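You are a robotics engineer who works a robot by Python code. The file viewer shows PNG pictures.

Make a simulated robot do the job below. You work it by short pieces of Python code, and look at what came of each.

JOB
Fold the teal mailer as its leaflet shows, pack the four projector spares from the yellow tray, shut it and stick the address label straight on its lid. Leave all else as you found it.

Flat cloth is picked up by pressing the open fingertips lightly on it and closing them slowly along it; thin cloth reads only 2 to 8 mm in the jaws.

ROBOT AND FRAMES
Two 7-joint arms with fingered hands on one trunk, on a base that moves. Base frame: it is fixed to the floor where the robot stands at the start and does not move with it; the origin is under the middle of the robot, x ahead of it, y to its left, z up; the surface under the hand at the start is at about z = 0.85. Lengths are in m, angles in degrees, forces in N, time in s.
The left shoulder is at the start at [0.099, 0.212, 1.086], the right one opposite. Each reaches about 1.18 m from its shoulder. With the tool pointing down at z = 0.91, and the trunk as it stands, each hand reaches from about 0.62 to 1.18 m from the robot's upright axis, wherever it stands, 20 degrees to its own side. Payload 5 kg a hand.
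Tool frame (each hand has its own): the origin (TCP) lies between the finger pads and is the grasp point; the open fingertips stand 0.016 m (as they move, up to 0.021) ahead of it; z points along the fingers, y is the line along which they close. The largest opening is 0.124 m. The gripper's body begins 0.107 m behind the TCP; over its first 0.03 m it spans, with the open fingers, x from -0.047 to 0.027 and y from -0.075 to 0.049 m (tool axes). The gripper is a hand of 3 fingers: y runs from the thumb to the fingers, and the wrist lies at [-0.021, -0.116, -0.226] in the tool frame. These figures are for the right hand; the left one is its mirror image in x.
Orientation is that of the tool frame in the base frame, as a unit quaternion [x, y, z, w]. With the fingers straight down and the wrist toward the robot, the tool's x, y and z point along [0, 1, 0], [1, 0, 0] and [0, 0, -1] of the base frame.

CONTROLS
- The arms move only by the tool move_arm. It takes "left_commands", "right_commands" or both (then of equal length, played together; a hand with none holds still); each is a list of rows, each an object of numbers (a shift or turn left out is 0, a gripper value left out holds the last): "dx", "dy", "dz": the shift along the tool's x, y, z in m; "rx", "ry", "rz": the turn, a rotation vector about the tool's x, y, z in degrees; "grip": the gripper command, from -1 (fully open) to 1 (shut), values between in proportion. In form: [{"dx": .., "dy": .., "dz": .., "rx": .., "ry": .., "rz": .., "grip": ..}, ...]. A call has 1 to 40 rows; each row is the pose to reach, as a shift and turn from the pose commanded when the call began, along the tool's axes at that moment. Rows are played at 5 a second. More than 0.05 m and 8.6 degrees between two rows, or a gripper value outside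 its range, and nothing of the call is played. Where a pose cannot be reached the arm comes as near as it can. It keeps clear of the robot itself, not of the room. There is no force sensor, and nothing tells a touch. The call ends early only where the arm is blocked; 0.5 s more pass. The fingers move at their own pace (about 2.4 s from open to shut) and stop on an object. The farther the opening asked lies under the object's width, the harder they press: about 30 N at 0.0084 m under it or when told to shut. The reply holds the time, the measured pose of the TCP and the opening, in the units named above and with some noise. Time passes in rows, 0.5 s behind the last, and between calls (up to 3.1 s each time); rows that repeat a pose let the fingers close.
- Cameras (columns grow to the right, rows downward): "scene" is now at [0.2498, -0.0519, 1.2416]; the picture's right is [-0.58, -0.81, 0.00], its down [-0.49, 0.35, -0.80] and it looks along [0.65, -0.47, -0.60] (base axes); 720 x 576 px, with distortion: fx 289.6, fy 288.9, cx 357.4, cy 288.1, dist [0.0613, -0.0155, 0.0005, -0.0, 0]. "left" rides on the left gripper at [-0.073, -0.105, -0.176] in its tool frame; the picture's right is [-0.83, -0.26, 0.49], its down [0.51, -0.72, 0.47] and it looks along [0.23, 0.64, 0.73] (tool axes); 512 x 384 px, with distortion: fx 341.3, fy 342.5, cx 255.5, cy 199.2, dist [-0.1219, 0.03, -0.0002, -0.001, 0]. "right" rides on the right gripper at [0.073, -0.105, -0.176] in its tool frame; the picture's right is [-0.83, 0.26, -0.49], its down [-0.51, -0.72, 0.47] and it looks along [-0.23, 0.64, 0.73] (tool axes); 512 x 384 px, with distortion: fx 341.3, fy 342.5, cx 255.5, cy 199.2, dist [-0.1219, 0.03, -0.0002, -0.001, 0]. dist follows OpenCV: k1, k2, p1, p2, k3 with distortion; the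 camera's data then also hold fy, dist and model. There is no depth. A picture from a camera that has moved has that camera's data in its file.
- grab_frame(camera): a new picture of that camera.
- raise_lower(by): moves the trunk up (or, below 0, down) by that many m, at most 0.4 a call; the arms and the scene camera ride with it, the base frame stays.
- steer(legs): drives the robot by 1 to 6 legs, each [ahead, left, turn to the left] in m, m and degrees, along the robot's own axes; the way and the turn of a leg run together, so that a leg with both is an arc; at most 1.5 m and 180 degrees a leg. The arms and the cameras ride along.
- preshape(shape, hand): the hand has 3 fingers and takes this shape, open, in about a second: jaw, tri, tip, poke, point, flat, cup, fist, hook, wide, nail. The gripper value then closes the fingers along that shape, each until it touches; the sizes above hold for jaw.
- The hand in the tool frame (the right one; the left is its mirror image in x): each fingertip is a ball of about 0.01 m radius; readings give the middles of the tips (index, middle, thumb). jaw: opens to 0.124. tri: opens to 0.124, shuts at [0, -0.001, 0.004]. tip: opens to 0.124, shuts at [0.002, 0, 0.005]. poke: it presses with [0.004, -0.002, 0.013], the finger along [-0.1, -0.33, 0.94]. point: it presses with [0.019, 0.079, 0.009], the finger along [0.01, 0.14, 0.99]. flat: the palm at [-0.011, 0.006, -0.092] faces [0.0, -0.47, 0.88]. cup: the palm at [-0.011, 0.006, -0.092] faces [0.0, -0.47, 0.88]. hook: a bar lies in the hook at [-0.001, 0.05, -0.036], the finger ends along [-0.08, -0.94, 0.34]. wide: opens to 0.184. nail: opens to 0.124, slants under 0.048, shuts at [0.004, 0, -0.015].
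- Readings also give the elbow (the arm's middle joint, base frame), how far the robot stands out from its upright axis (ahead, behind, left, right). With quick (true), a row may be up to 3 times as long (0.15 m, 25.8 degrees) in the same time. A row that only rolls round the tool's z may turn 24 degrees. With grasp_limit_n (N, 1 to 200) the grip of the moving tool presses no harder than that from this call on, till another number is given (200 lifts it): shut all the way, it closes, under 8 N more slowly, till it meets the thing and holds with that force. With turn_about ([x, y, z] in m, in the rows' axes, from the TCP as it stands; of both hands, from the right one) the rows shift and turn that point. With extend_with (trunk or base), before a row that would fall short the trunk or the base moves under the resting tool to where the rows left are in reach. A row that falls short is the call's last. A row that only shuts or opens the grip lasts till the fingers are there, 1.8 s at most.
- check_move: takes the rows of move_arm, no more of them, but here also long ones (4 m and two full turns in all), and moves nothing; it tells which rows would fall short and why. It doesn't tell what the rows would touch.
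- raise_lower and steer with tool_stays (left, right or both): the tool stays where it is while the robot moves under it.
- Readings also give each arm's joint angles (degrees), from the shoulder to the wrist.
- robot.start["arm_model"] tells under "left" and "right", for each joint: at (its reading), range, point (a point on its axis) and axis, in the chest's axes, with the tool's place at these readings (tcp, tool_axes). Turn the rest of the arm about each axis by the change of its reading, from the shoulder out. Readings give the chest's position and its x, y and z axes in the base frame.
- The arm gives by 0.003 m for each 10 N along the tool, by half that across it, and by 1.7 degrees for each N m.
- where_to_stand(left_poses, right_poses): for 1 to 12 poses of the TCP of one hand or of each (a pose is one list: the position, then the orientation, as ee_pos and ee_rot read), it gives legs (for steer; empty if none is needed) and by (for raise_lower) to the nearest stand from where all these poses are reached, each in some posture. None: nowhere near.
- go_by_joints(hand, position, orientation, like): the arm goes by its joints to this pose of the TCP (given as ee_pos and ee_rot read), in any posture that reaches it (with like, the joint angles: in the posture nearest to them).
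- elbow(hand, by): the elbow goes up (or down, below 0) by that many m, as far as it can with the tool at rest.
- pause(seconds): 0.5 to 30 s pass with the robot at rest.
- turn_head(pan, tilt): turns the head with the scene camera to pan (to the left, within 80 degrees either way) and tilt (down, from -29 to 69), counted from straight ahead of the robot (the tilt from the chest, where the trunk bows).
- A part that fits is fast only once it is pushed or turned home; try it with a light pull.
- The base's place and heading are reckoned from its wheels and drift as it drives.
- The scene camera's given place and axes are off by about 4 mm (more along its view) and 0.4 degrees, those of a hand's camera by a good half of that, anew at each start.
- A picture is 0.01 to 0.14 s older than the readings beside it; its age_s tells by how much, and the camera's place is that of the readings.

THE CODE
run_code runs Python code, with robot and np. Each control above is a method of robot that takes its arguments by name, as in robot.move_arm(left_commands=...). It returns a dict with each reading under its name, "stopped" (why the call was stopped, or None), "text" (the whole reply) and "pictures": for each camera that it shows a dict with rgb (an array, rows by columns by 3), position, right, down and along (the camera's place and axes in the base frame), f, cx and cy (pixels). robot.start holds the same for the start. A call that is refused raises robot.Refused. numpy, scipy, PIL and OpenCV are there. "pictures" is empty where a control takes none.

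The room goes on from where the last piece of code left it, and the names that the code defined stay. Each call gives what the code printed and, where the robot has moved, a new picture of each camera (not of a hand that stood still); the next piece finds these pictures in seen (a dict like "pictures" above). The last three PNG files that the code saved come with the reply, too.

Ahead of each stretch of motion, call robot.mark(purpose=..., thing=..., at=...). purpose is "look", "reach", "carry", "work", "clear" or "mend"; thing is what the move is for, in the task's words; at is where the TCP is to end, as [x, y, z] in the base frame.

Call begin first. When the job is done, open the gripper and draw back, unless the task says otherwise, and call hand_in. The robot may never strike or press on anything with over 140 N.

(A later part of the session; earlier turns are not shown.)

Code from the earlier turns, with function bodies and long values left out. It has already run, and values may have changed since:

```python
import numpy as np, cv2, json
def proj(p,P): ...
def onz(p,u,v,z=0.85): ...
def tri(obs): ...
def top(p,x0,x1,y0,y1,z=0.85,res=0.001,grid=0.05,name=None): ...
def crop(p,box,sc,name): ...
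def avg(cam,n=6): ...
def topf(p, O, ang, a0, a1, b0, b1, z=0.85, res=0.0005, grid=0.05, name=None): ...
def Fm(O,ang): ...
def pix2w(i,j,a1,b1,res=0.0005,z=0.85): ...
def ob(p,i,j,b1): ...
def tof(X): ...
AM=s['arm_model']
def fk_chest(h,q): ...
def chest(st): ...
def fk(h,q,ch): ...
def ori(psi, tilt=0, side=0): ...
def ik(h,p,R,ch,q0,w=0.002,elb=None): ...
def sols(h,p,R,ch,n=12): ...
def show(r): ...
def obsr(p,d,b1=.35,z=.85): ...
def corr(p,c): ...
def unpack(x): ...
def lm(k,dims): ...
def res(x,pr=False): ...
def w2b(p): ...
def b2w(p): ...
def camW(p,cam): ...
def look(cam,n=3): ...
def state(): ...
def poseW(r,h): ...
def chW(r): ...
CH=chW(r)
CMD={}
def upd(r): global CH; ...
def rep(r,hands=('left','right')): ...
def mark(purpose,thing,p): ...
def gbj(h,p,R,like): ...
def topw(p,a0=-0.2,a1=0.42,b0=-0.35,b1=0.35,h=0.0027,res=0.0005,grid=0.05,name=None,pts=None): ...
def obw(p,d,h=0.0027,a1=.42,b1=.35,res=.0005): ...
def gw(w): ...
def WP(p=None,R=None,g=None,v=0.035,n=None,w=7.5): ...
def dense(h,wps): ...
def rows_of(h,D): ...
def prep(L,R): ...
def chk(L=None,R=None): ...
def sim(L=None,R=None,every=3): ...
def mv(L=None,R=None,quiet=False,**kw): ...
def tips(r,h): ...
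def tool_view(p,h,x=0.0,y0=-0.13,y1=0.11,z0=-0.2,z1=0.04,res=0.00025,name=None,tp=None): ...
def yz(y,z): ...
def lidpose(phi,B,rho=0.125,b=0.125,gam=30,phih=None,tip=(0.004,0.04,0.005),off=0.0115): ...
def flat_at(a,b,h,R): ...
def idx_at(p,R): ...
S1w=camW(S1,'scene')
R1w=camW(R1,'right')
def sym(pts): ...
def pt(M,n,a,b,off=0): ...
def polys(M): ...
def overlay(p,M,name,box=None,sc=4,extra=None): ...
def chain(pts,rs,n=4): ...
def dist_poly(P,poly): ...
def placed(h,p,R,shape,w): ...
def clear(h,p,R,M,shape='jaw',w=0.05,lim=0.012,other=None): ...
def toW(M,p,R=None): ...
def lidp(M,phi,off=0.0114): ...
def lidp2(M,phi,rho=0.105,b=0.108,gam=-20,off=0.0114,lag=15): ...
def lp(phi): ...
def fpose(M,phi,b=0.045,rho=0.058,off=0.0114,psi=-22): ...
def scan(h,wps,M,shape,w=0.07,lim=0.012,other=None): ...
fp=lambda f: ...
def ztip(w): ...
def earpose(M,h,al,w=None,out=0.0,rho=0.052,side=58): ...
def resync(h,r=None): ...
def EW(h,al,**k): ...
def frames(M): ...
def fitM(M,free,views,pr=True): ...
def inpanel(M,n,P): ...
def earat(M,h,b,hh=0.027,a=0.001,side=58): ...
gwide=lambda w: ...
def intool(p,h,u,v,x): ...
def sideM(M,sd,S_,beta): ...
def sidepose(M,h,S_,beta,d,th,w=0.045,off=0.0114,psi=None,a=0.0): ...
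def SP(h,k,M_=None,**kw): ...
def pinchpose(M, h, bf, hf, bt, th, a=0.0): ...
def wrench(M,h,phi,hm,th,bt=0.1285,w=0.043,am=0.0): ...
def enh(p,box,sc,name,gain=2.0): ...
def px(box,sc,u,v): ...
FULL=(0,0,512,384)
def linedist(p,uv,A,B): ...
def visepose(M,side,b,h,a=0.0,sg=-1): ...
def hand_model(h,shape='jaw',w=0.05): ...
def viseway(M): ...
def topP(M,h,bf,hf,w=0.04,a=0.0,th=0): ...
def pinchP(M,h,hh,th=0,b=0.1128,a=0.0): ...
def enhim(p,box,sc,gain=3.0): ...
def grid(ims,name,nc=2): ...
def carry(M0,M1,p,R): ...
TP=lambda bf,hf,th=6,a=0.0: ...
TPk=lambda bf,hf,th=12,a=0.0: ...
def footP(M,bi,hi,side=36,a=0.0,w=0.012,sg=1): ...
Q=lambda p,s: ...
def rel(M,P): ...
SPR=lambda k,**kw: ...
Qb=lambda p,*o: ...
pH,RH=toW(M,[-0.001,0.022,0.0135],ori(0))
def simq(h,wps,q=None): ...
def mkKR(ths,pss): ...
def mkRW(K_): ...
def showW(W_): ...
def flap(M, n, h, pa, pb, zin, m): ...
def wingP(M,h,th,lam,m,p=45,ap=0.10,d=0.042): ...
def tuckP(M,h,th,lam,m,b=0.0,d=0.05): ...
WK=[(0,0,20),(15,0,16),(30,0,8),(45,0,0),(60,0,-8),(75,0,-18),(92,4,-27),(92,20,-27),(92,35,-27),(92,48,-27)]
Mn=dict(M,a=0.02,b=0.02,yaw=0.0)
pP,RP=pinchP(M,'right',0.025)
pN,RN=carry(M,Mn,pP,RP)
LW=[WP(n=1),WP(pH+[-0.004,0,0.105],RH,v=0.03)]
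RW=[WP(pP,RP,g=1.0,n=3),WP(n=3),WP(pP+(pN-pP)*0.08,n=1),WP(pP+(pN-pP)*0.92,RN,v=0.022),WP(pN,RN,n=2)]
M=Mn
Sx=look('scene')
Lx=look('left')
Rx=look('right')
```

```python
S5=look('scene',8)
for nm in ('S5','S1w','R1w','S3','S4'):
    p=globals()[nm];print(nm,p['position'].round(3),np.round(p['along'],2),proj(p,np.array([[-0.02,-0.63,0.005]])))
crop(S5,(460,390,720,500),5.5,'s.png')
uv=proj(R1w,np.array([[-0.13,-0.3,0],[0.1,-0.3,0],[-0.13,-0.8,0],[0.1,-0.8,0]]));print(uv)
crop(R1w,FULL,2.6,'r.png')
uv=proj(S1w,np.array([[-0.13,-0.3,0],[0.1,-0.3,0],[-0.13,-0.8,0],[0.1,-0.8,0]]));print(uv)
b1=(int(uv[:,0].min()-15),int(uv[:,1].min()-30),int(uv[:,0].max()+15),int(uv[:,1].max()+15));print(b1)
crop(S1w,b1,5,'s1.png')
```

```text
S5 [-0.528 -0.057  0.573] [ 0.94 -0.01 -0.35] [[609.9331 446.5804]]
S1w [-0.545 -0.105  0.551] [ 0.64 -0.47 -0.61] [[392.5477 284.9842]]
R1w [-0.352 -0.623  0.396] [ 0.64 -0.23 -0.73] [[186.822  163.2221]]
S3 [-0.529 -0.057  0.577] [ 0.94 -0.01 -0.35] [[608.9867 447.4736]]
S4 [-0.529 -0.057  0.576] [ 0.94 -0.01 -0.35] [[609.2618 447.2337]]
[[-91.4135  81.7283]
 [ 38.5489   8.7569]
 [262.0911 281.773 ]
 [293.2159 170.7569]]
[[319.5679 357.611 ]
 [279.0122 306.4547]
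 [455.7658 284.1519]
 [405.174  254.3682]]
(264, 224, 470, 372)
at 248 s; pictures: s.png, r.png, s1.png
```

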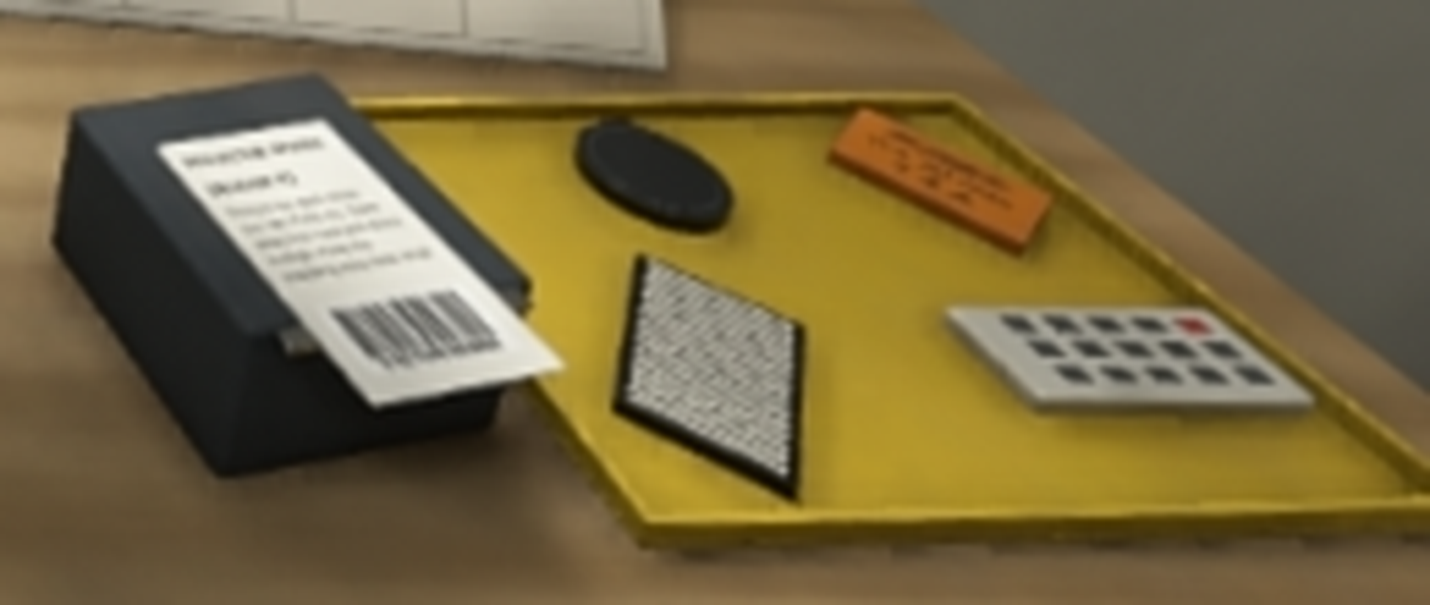

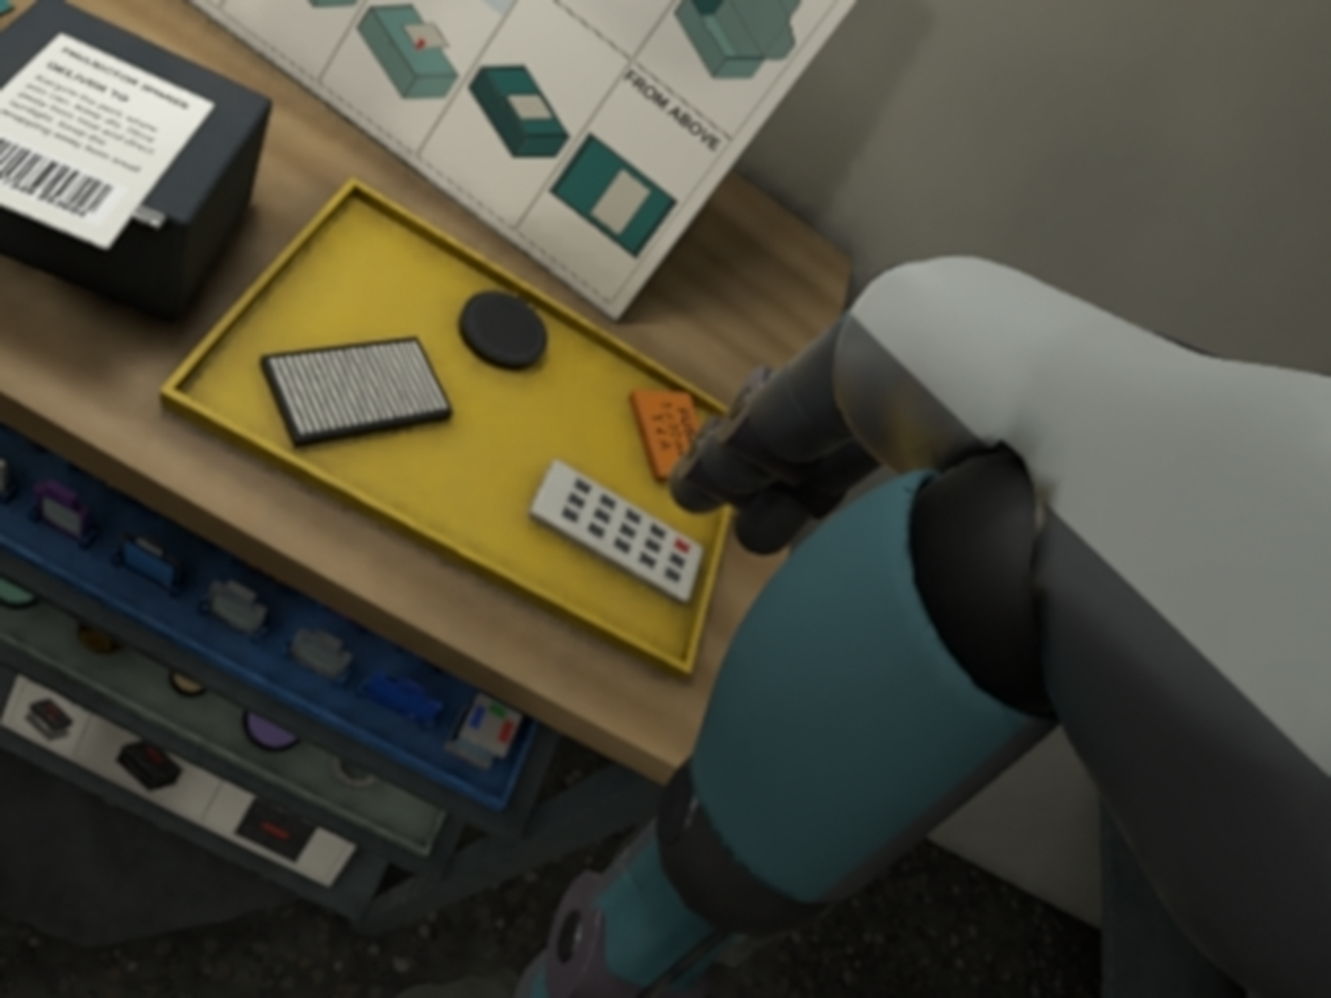

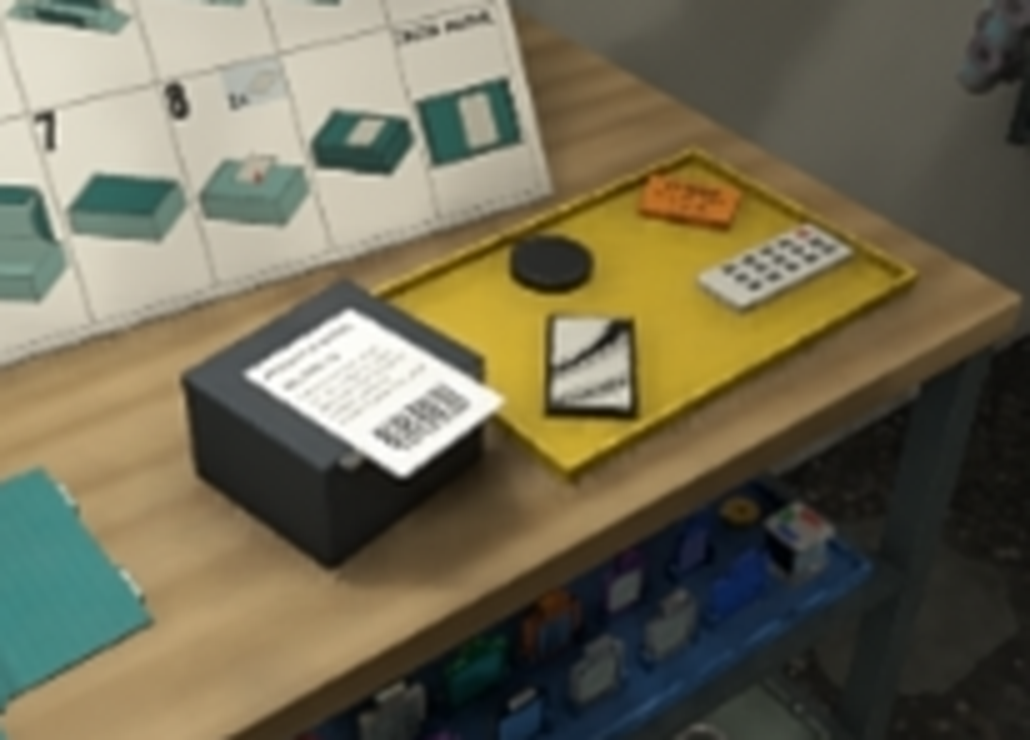

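```python
bs=(460,390,720,500);ss=5.5
def T2(s,r,s1=None):
    obs=[(S5,*px(bs,ss,*s)),(R1w,*px(FULL,2.6,*r))]
    X,res=tri(obs);return X,res
PTS={'fil_fl':((615,402),(262,358)),'fil_bl':((643,255),(417,337)),'fil_br':((805,325),(452,410)),'fil_fr':((797,490),(297,441)),
'cap':((654,170),(504,327)),
'fus_bl':((866,108),(692,392)),'fus_fl':((830,150),(632,392)),'fus_fr':((1022,245),(660,477)),
'rem_bl':((945,307),(556,461)),'rem_fl':((1040,400),(531,510)),'rem_fr':((1314,398),(688,598)),'rem_red':((1193,326),(682,546)),
'lab_bl':((158,147),(62,33)),'lab_br':((323,120),(213,105)),'lab_fr':((565,366),(108,246)),
'tray_fl':((643,520),(165,392)),'tray_bl':((0,0),(355,180)),'pr_br':((320,73),(272,101)),'pr_fr':((530,283),(187,224))}
X={}
for k,(s,r) in PTS.items():
    if s[0]==0: continue
    X[k],res=T2(s,r);print(k,X[k].round(4),res)
topw(S5,-0.16,0.14,-0.82,-0.3,h=0.010,res=0.0004,name='ts.png');topw(R1w,-0.16,0.14,-0.82,-0.3,h=0.010,res=0.0004,name='tr.png')
```

```text
fil_fl [-0.0635 -0.5138  0.0089] [[-0.2, -0.4], [-0.3, 0.4]]
fil_bl [ 0.0023 -0.5709  0.0119] [[-0.2, -0.5], [-0.3, 0.5]]
fil_br [-0.0314 -0.6092  0.0132] [[-0.2, -0.5], [-0.3, 0.5]]
fil_fr [-0.0975 -0.5536  0.01  ] [[-0.3, -0.7], [-0.4, 0.7]]
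cap [ 0.0477 -0.6085  0.012 ] [[-0.1, -0.2], [-0.1, 0.1]]
fus_bl [ 0.0881 -0.7332  0.0132] [[-0.2, -0.7], [-0.5, 0.7]]
fus_fl [ 0.0624 -0.6973  0.0102] [[-0.0, 0.0], [0.1, -0.1]]
fus_fr [ 0.012  -0.7346  0.0098] [[-0.1, -0.1], [-0.1, 0.1]]
rem_bl [-0.0213 -0.6732  0.0114] [[-0.0, -0.0], [0.0, -0.0]]
rem_fl [-0.0611 -0.6728  0.0112] [[-0.3, -0.5], [-0.2, 0.4]]
rem_fr [-0.0604 -0.7741  0.0134] [[-0.4, -0.5], [-0.3, 0.5]]
rem_red [-0.0295 -0.7608  0.0135] [[-0.2, -0.3], [-0.2, 0.3]]
lab_bl [-0.0084 -0.3564  0.0755] [[-0.1, -0.6], [-0.4, 0.7]]
lab_br [ 0.0062 -0.4303  0.0755] [[-0.0, -0.1], [-0.1, 0.1]]
lab_fr [-0.1042 -0.453   0.075 ] [[-0.2, -0.6], [-0.4, 0.7]]
tray_fl [-0.1105 -0.4903  0.0099] [[-0.1, -0.3], [-0.1, 0.2]]
pr_br [ 0.0363 -0.4456  0.0728] [[-0.0, -0.1], [-0.1, 0.1]]
pr_fr [-0.0672 -0.4663  0.0713] [[-0.2, -0.5], [-0.4, 0.6]]
at 248 s; pictures: ts.png, tr.png
```

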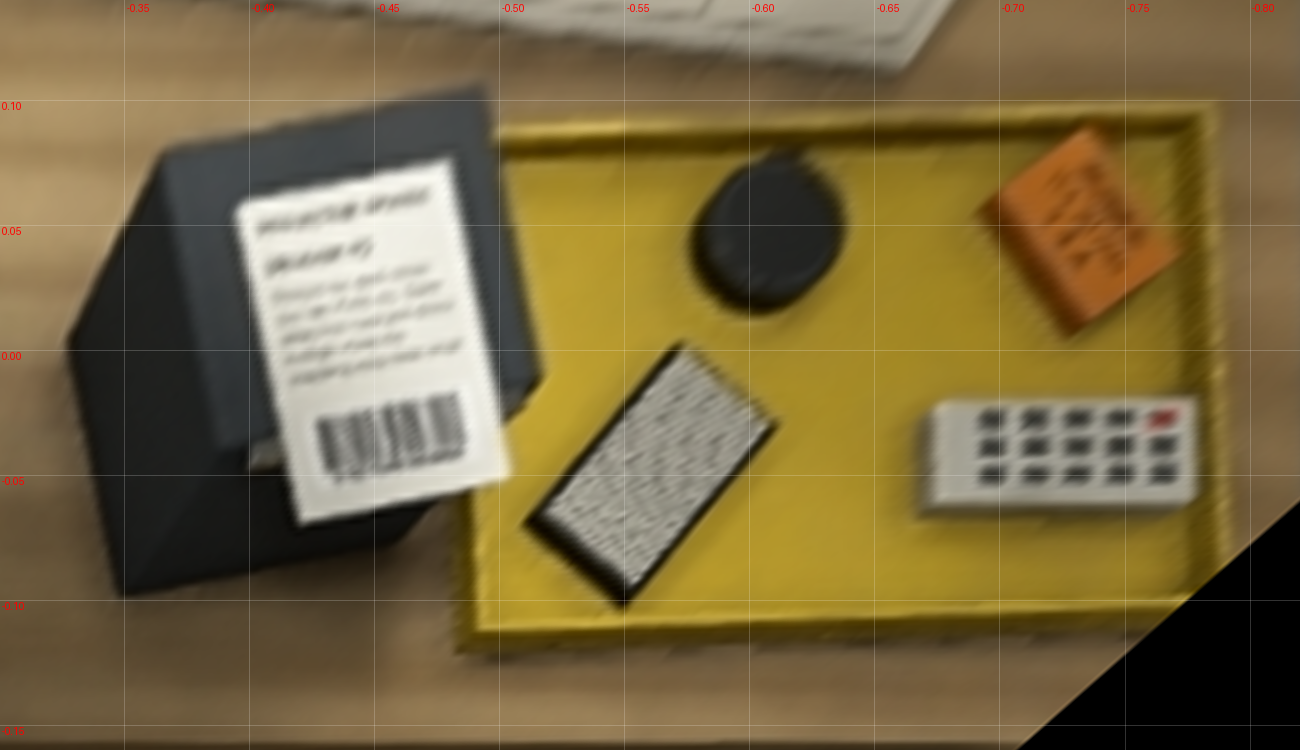

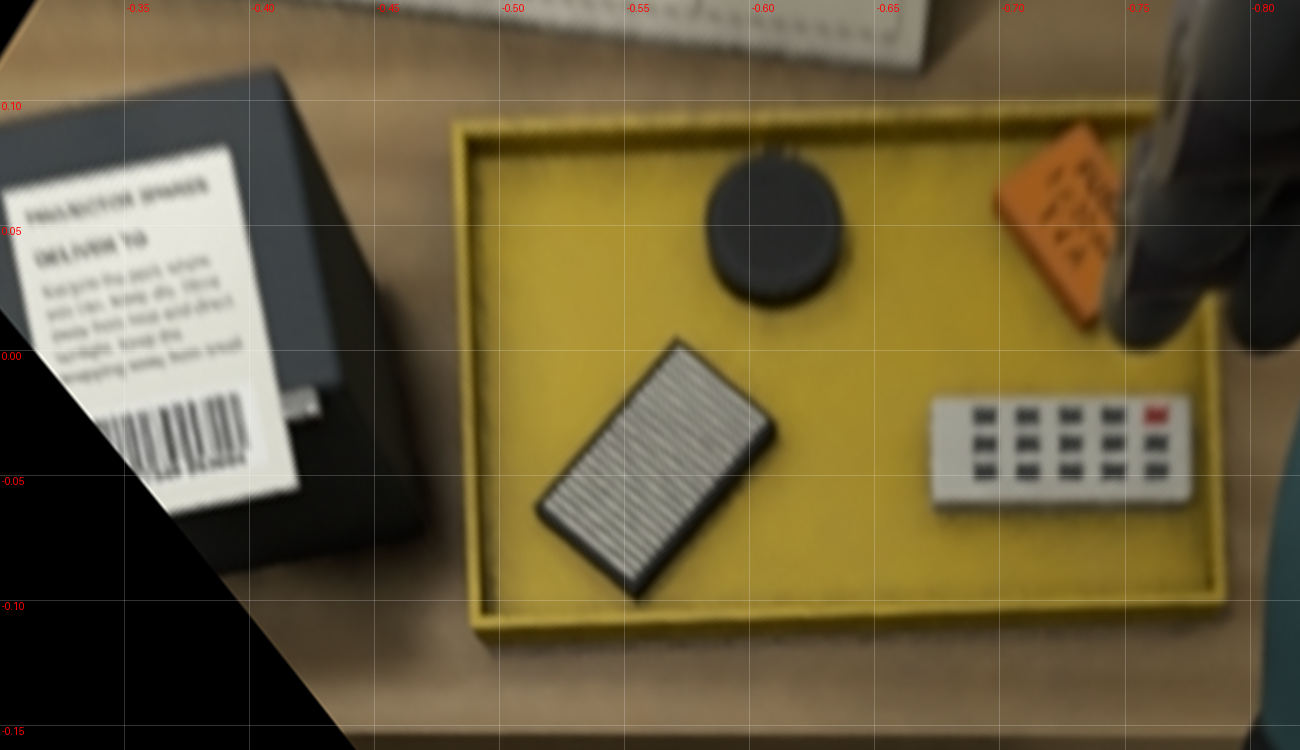

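```python
IT={'filter':dict(c=[-0.0475,-0.562],psi=49,w=0.052,l=0.087),'fuse':dict(c=[0.050,-0.734],psi=-53.5,w=0.044,l=0.063),
'remote':dict(c=[-0.041,-0.724],psi=0,w=0.040,l=0.102),'cap':dict(c=[0.047,-0.609],psi=-70,w=0.054,l=0.054)}
def gpose(c,psi,h,dy=0.0,dx=0.0):
    R=ori(psi);return np.array([c[0],c[1],h])-R@[-0.002-dx,-dy,0],R
M=dict(M,yaw=3.0)
pF,RF=gpose(IT['filter']['c'],49,0.075)
p0,R0=CMD['right']
RW=[WP(p0+[0,0.003,0.002],R0,g=gwide(0.035),n=2),WP(p0+[0,0.002,0.085],R0,v=0.03),WP(np.array([-0.005,-0.16,0.135]),ori(82),g=gwide(0.06),v=0.04),WP(np.array([-0.04,-0.47,0.135]),ori(55),g=gwide(0.068),v=0.045),WP(pF+[0,0.01,0.04],RF,v=0.04),WP(pF,RF,v=0.025)]
pw,Rw=wingP(M,'left',0,0,20);pwL=pw-Rw@[0,0,0.06]
LW=[WP(n=2),WP(np.array([-0.04,0.245,0.17]),ori(0,10,-22),g=gwide(0.055)),WP(pwL,Rw,g=gwide(0.05))]
print(pwL)
chk(LW,RW)
for q,e,el in simq('right',RW)[::3]: print(q.round(0),round(e*1000,1),el.round(2))
for q,e,el in simq('left',LW)[::3]: print('L',q.round(0),round(e*1000,1),el.round(2))
scan('left',LW,M,'jaw',0.055,0.012);scan('right',RW[1:],M,'jaw',0.035,0.004)
```

```text
[0.0777 0.2123 0.2212]
19 rows: every row is in reach
left fingertips at the last pose, as now bent (base frame): [[0.912, -0.02, 1.08], [0.916, -0.004, 1.063], [0.833, -0.011, 1.062]]
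right fingertips at the last pose, as now bent (base frame): [[0.508, -0.687, 0.92], [0.521, -0.706, 0.92], [0.492, -0.706, 0.922]]
[ 137.   23. -139.   85.  -16.   36.   99.] 0.0 [-0.25 -0.44  0.5 ]
[ 142.   23. -139.   86.  -15.   38.  102.] 0.0 [-0.26 -0.44  0.54]
[ 151.   30. -144.   94.  -15.   36.  107.] 0.0 [-0.31 -0.5   0.59]
[ 155.   45. -147.   99.  -28.   35.  117.] 0.0 [-0.38 -0.6   0.57]
[ 158.   60. -147.   98.  -42.   40.  127.] 0.0 [-0.46 -0.68  0.52]
[ 159.   69. -147.   95.  -47.   43.  129.] 0.0 [-0.52 -0.71  0.48]
[ 154.   71. -146.   92.  -46.   42.  124.] 0.0 [-0.52 -0.72  0.46]
L [ 64.  53. -28. 126.  48. -88.  37.] 0.0 [-0.47  0.52  0.15]
L [ 58.  55. -18. 123.  52. -79.  40.] 0.0 [-0.5   0.53  0.15]
L [ 54.  52. -10. 117.  55. -69.  46.] 0.0 [-0.51  0.52  0.12]
L [ 60.  42.  -9. 108.  52. -64.  53.] 0.0 [-0.45  0.46  0.09]
at 248 s; pictures: scene
```

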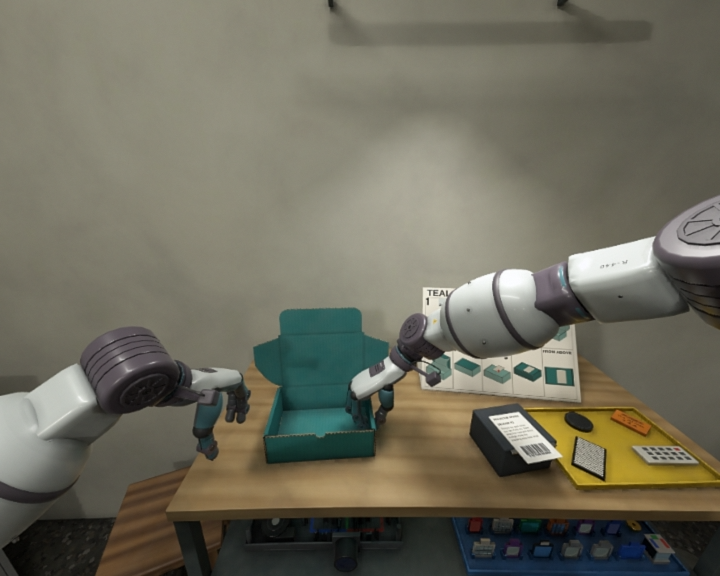

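```python
pH1=np.array([-0.0,-0.10,0.135]);RH1=ori(84)
q1=simq('right',[WP(p0+[0,0.002,0.085],R0,v=0.03),WP(pH1,RH1)])[-1][0];print(q1.round(0))
pF,RF=gpose(IT['filter']['c'],49,0.125)
for el in (0.15,0.25,0.32):
    q2,e,a,pts=ik('right',pF,RF,CH,[90,60,-70,95,70,-50,0],w=0.001,elb=el);print('elb',el,q2.round(0),round(e*1000,1),pts[3].round(2))
    for t in np.linspace(0,1,8):
        p,R,pts=fk('right',q1+(q2-q1)*t,CH);print('    ',p.round(3),'z',R[:,2].round(2),'y',R[:,1].round(2),'wr',pts[5].round(2))
```

```text
[ 150.   25. -142.   92.  -14.   35.  108.]
elb 0.15 [ 61.  62. -13.  92.  89. -83. -37.] 0.1 [-0.52 -0.69  0.2 ]
     [ 0.    -0.1    0.135] z [ 0. -0. -1.] y [0.1  0.99 0.  ] wr [ 0.01 -0.22  0.36]
     [0.05  0.016 0.18 ] z [ 0.23  0.39 -0.89] y [0.12 0.9  0.43] wr [ 0.   -0.18  0.33]
     [0.124 0.015 0.233] z [ 0.48  0.49 -0.73] y [0.26 0.72 0.65] wr [ 0.   -0.19  0.33]
     [ 0.188 -0.08   0.242] z [ 0.61  0.34 -0.72] y [0.48 0.56 0.68] wr [ 0.01 -0.24  0.33]
     [ 0.202 -0.218  0.201] z [ 0.55  0.15 -0.82] y [0.7  0.46 0.55] wr [ 0.01 -0.32  0.33]
     [ 0.154 -0.355  0.147] z [ 0.34  0.03 -0.94] y [0.83 0.46 0.32] wr [-0.01 -0.43  0.32]
     [ 0.063 -0.47   0.116] z [ 0.13 -0.   -0.99] y [0.82 0.56 0.1 ] wr [-0.05 -0.55  0.33]
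     [-0.049 -0.561  0.125] z [-0.  0. -1.] y [0.66 0.75 0.  ] wr [-0.11 -0.66  0.35]
elb 0.25 [ 67.  69. -26.  92.  96. -75. -38.] 0.0 [-0.54 -0.71  0.25]
     [ 0.    -0.1    0.135] z [ 0. -0. -1.] y [0.1  0.99 0.  ] wr [ 0.01 -0.22  0.36]
     [ 0.052 -0.005  0.173] z [ 0.22  0.38 -0.9 ] y [0.15 0.9  0.41] wr [ 0.01 -0.2   0.33]
     [ 0.125 -0.018  0.216] z [ 0.45  0.47 -0.76] y [0.3  0.72 0.62] wr [ 0.01 -0.22  0.32]
     [ 0.184 -0.117  0.216] z [ 0.58  0.33 -0.75] y [0.5  0.57 0.65] wr [ 0.01 -0.27  0.31]
     [ 0.192 -0.251  0.175] z [ 0.52  0.15 -0.84] y [0.71 0.48 0.52] wr [ 0.   -0.36  0.31]
     [ 0.142 -0.381  0.127] z [ 0.33  0.03 -0.95] y [0.83 0.47 0.3 ] wr [-0.02 -0.46  0.31]
     [ 0.054 -0.485  0.105] z [ 0.12 -0.01 -0.99] y [0.82 0.57 0.1 ] wr [-0.06 -0.57  0.32]
     [-0.049 -0.561  0.125] z [ 0. -0. -1.] y [0.66 0.75 0.  ] wr [-0.11 -0.66  0.35]
elb 0.32 [ 87.  76. -55.  92. 105. -65. -40.] 0.0 [-0.55 -0.73  0.32]
     [ 0.    -0.1    0.135] z [ 0. -0. -1.] y [0.1  0.99 0.  ] wr [ 0.01 -0.22  0.36]
     [ 0.057 -0.041  0.171] z [ 0.21  0.34 -0.92] y [0.18 0.91 0.38] wr [ 0.01 -0.23  0.34]
     [ 0.129 -0.073  0.204] z [ 0.44  0.41 -0.8 ] y [0.32 0.76 0.57] wr [ 0.01 -0.26  0.32]
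     [ 0.18  -0.173  0.2  ] z [ 0.56  0.27 -0.78] y [0.52 0.62 0.59] wr [ 0.01 -0.32  0.31]
     [ 0.181 -0.298  0.164] z [ 0.5   0.09 -0.86] y [0.71 0.53 0.47] wr [-0.   -0.4   0.31]
     [ 0.131 -0.413  0.123] z [ 0.32 -0.02 -0.95] y [0.82 0.51 0.26] wr [-0.03 -0.49  0.31]
     [ 0.047 -0.501  0.105] z [ 0.12 -0.04 -0.99] y [0.8  0.59 0.08] wr [-0.06 -0.58  0.32]
     [-0.049 -0.561  0.125] z [ 0. -0. -1.] y [0.66 0.75 0.  ] wr [-0.11 -0.66  0.35]
at 248 s; pictures: none, as the robot has not moved
```

```python
pU,RU=gpose(IT['fuse']['c'],-53.5,0.08)
def mkT(k):
    (s2,t2),(s3,t3),(s4,t4),(s5,t5)=k
    return [WP(p0+[0,0.003,0.002],R0,g=gwide(0.035),n=2),WP(p0+[0,0.002,0.085],R0,v=0.03),
      WP([-0.01,-0.11,0.155],ori(s2,t2),g=gwide(0.058)),WP([-0.03,-0.19,0.18],ori(s3,t3)),WP([-0.03,-0.34,0.18],ori(s4,t4),v=0.04),WP([-0.01,-0.53,0.16],ori(s5,t5),v=0.04),WP(pU+[-0.01,0.025,0.035],ori(-50,2),v=0.04),WP(pU,RU,v=0.025)]
for k in [((72,12),(42,28),(10,36),(-28,20)),((75,18),(48,38),(12,45),(-28,25)),((68,8),(32,20),(0,26),(-30,14))]:
    RW=mkT(k);print(k)
    o=simq('right',RW)
    for q,e,el in o[4::3]+o[-1:]: print('   ',q.round(0),round(e*1000,1),el.round(2))
    chk(None,RW)
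```

```text
((72, 12), (42, 28), (10, 36), (-28, 20))
    [ 145.   23. -139.   86.  -15.   40.  103.] 0.0 [-0.27 -0.44  0.56]
    [ 150.   35. -139.  101.  -10.   22.  109.] 0.0 [-0.32 -0.53  0.57]
    [ 154.   46. -142.  114.   -8.    1.  111.] 0.0 [-0.38 -0.61  0.56]
    [ 156.   56. -145.  124.   -7.  -19.  111.] 0.0 [-0.44 -0.66  0.53]
    [ 157.   65. -147.  129.   -3.  -37.  108.] 0.0 [-0.49 -0.7   0.49]
    [ 159.   69. -147.  128.   10.  -50.  102.] 0.0 [-0.52 -0.72  0.48]
    [ 160.   69. -147.  122.   27.  -59.   99.] 0.0 [-0.52 -0.71  0.48]
    [ 159.   67. -147.  108.   44.  -59.   94.] 0.0 [-0.51 -0.71  0.49]
    [ 153.   62. -145.   87.   66.  -56.   84.] 0.0 [-0.46 -0.69  0.49]
    [ 147.   60. -145.   80.   69.  -54.   84.] 0.0 [-0.44 -0.68  0.48]
31 rows: every row is in reach
right fingertips at the last pose, as now bent (base frame): [[0.553, -0.903, 0.925], [0.531, -0.911, 0.925], [0.538, -0.882, 0.927]]
((75, 18), (48, 38), (12, 45), (-28, 25))
    [ 145.   23. -139.   86.  -15.   40.  103.] 0.0 [-0.27 -0.44  0.56]
    [ 145.   36. -135.   97.  -10.   28.  102.] 0.0 [-0.31 -0.54  0.54]
    [ 142.   50. -130.  109.   -8.   12.  100.] 0.0 [-0.37 -0.63  0.49]
    [ 129.   65. -116.  119.  -11.   -5.   99.] 0.0 [-0.45 -0.69  0.41]
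    [ 126.   74. -115.  127.  -14.  -27.  101.] 0.0 [-0.51 -0.73  0.39]
    [ 126.   78. -115.  130.   -8.  -46.  100.] 0.0 [-0.55 -0.74  0.38]
    [ 130.   78. -115.  126.   12.  -60.   93.] 0.0 [-0.55 -0.73  0.39]
    [ 132.   76. -114.  115.   30.  -68.   89.] 0.0 [-0.53 -0.73  0.4 ]
    [ 132.   72. -113.   95.   50.  -67.   81.] 0.0 [-0.5  -0.72  0.41]
    [ 128.   67. -113.   80.   59.  -65.   78.] 0.0 [-0.46 -0.7   0.4 ]
    [ 128.   67. -113.   80.   59.  -65.   78.] 0.0 [-0.46 -0.7   0.4 ]
32 rows: every row is in reach
right fingertips at the last pose, as now bent (base frame): [[0.553, -0.903, 0.925], [0.531, -0.911, 0.925], [0.538, -0.882, 0.927]]
((68, 8), (32, 20), (0, 26), (-30, 14))
    [ 145.   23. -139.   86.  -15.   40.  103.] 0.0 [-0.27 -0.44  0.56]
    [ 152.   29. -143.   98.  -11.   24.  112.] 0.0 [-0.31 -0.49  0.59]
    [ 158.   35. -147.  110.  -22.    6.  133.] 0.0 [-0.35 -0.54  0.61]
    [ 158.   45. -147.  114.  -58.    2.  172.] 9.2 [-0.39 -0.6   0.58]
    [ 158.   58. -147.  114.  -59.    1.  172.] 20.5 [-0.45 -0.67  0.53]
    [ 160.   60. -147.  130.   18.  -52.  104.] 0.0 [-0.47 -0.68  0.53]
    [ 162.   65. -147.  123.   34.  -58.   98.] 0.0 [-0.5  -0.7   0.51]
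    [ 161.   66. -147.  111.   46.  -61.   93.] 0.0 [-0.5 -0.7  0.5]
    [ 156.   63. -147.   94.   60.  -57.   87.] 0.0 [-0.48 -0.69  0.5 ]
    [ 148.   60. -145.   80.   70.  -54.   84.] 0.0 [-0.44 -0.68  0.48]
    [ 148.   60. -145.   80.   70.  -54.   84.] 0.0 [-0.44 -0.68  0.48]
32 rows: right hand would fall short: row 20, 21, 22, 23, 24, 25, 26, 27, 28, 29, 30, 31, 32 (row 20: joint 5, 7 at its end (1 is at the shoulder); short by 0.027 m and 8.0 degrees; another posture of the arm reaches the last pose; with extend_with the robot looks for a place from which the rows are in reach)
right fingertips at the last pose, as now bent (base frame): [[0.553, -0.903, 0.925], [0.531, -0.911, 0.925], [0.538, -0.882, 0.927]]
at 248 s; pictures: scene
```

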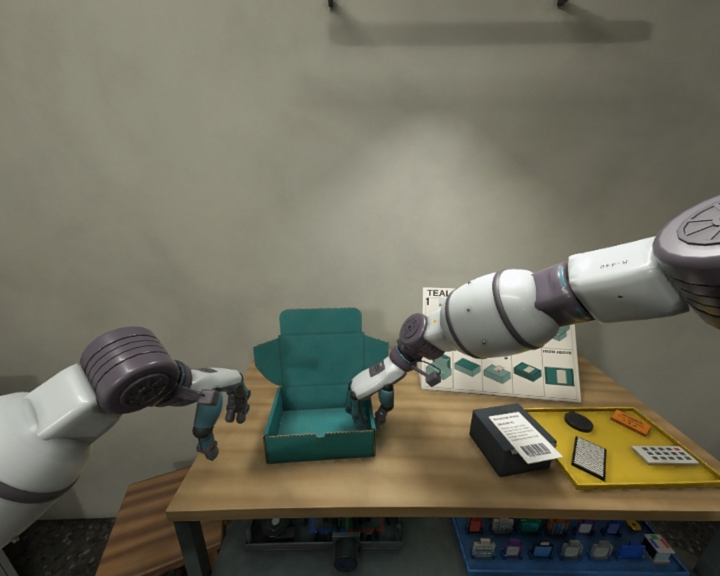

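```python
RW=mkT(((75,18),(48,38),(12,45),(-28,25)))
scan('right',RW[1:],M,'jaw',0.04,0.004)
mark('reach',"fuse box",pU)
r=mv(LW,RW,grasp_limit_n=12)
Sx=look('scene');Lx=look('left');R6=look('right',4)
overlay(Sx,M,'s.png');crop(R6,FULL,2.6,'r.png')
topw(R6,-0.12,0.12,-0.82,-0.5,h=0.0115,res=0.00025,grid=0.02,name='tr.png')
```

```text
t 255.7 stopped None
  left [0.0784 0.2139 0.2191] err mm [ 0.8  1.5 -2.1] deg [0.  0.1 0. ] w 0.0505 q [59, 42, -10, 107, 52, -62, 54] elb [-0.46  0.47  0.1 ]
  right [ 0.0508 -0.7338  0.0803] err mm [-0.8 -0.9  0.3] deg [-0.  -0.   0.1] w 0.0572 q [129, 66, -116, 80, 60, -63, 78] elb [-0.46 -0.7   0.41]
s.png box (227, 283, 413, 490) sc 5.314
at 256 s; pictures: scene, right, left, s.png, r.png, tr.png
```

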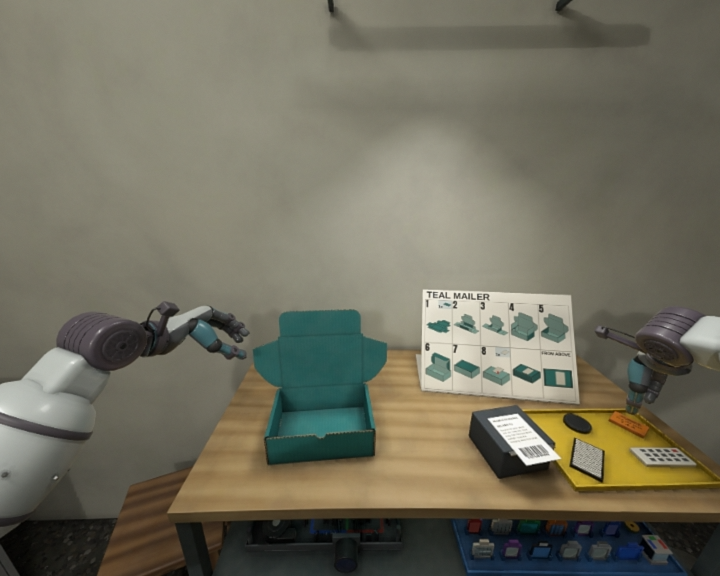

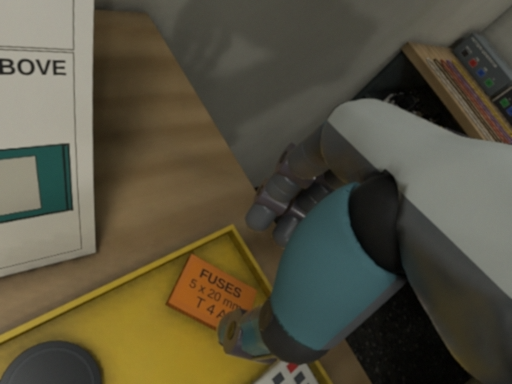

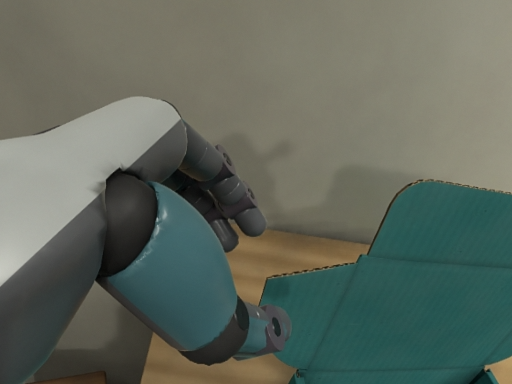

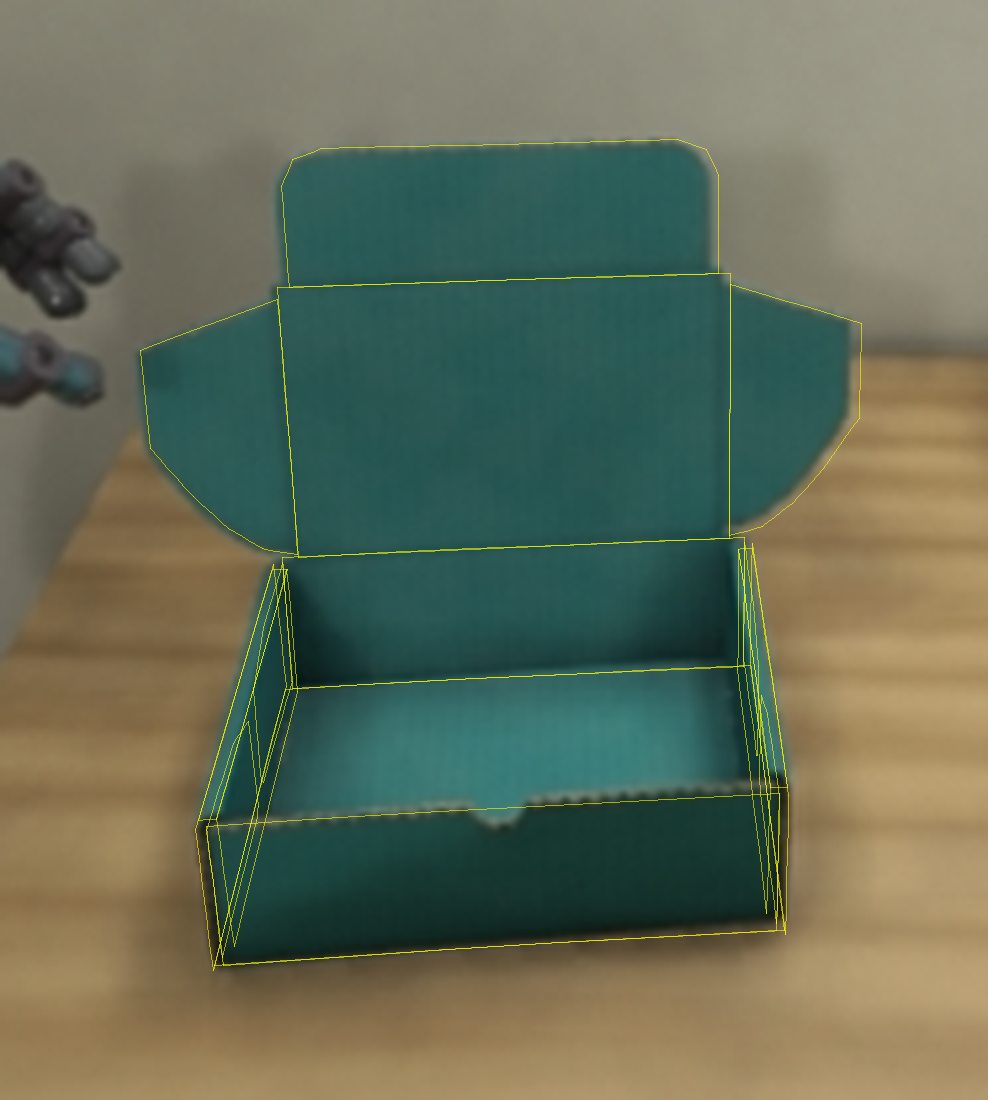

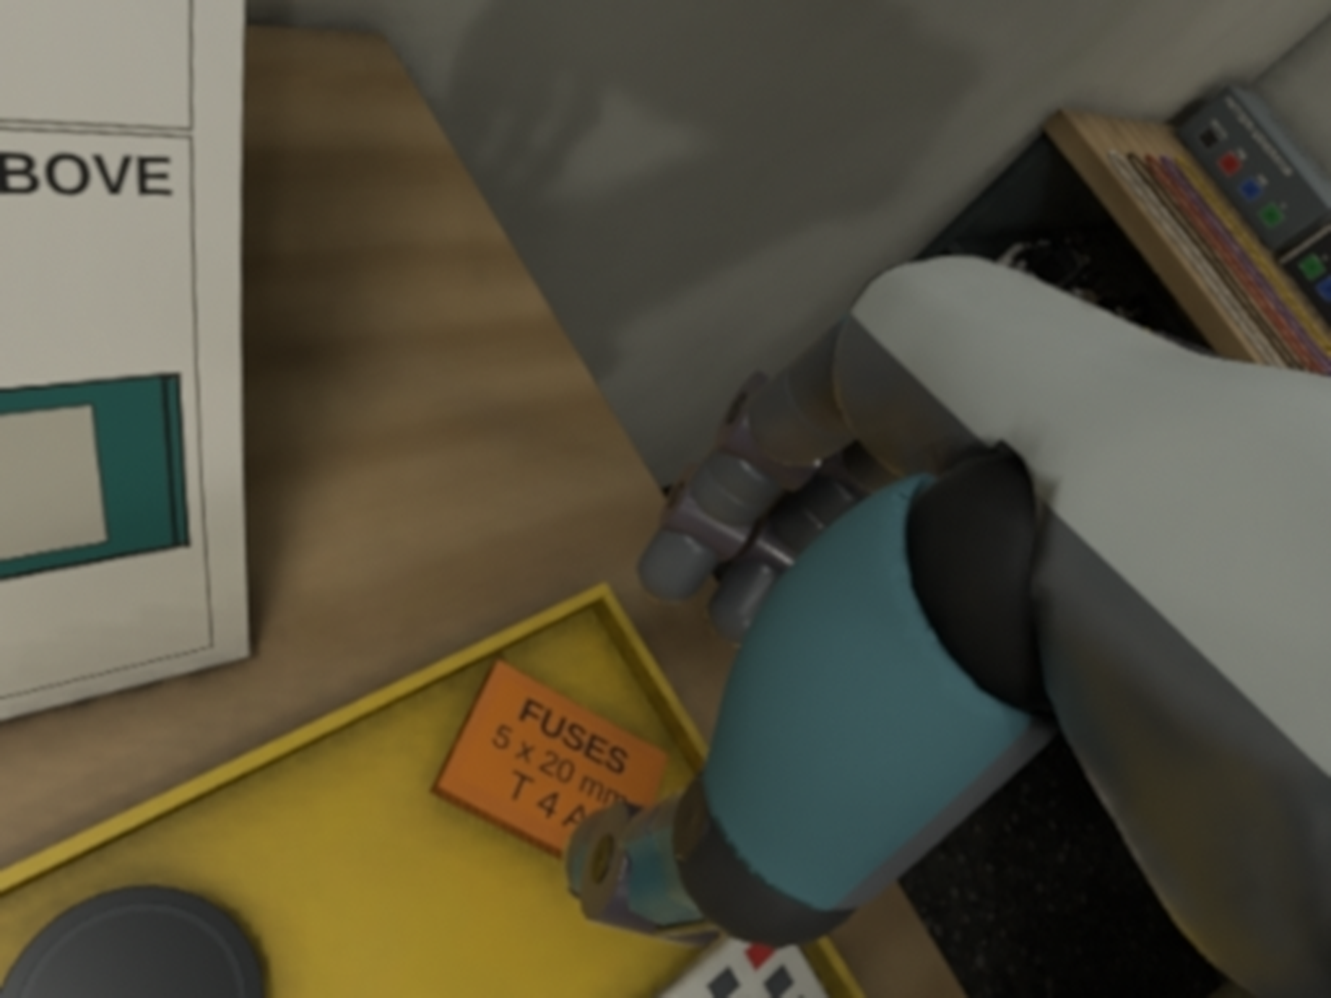

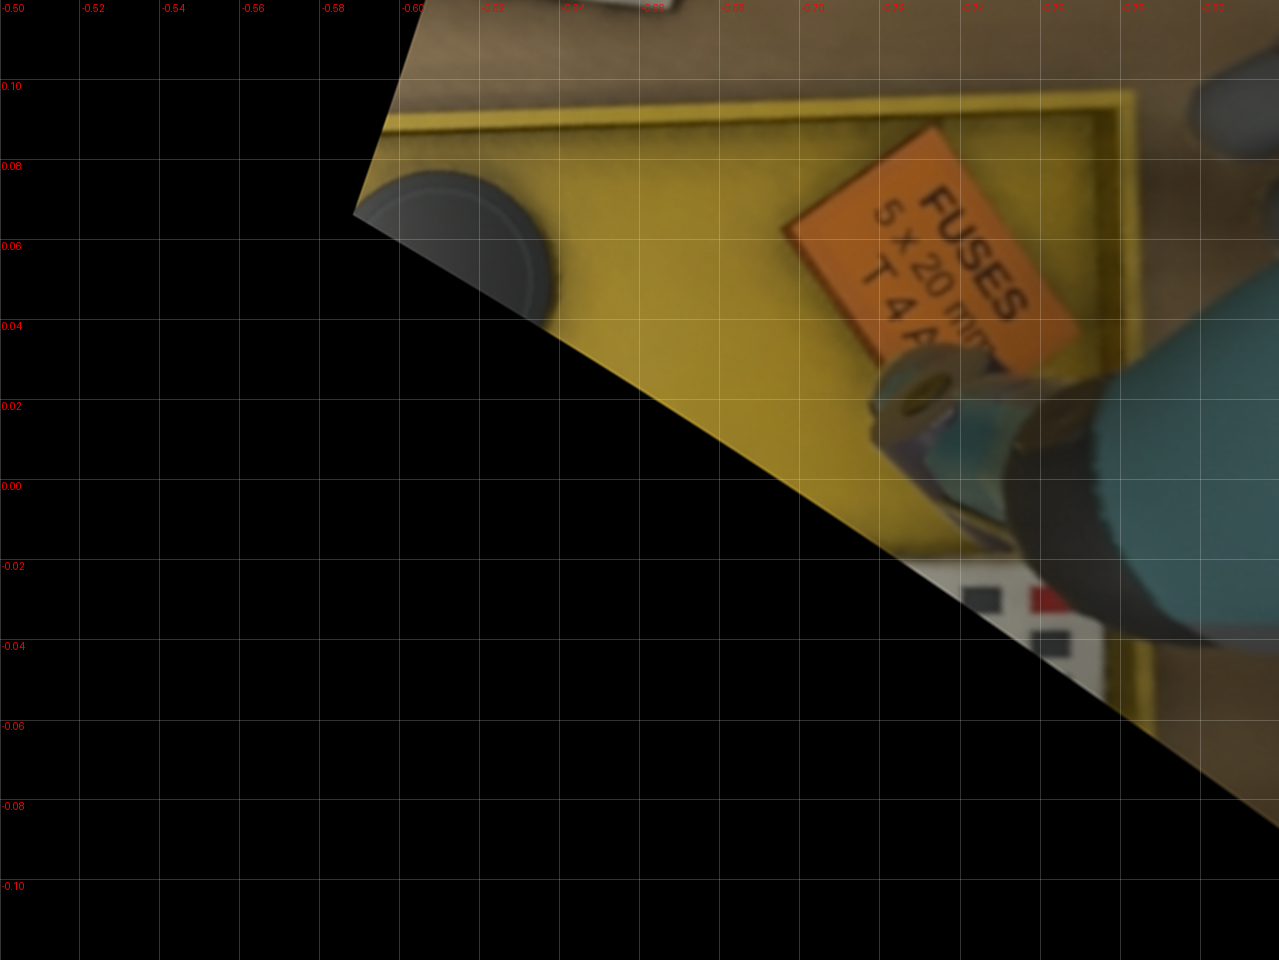

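```python
R6=look('right',8)
enh(R6,(150,215,280,335),9,'a.png',1.6)
enh(R1w,(90,100,290,240),7,'b.png',1.6)
```

```text
at 256 s; pictures: a.png, b.png
```

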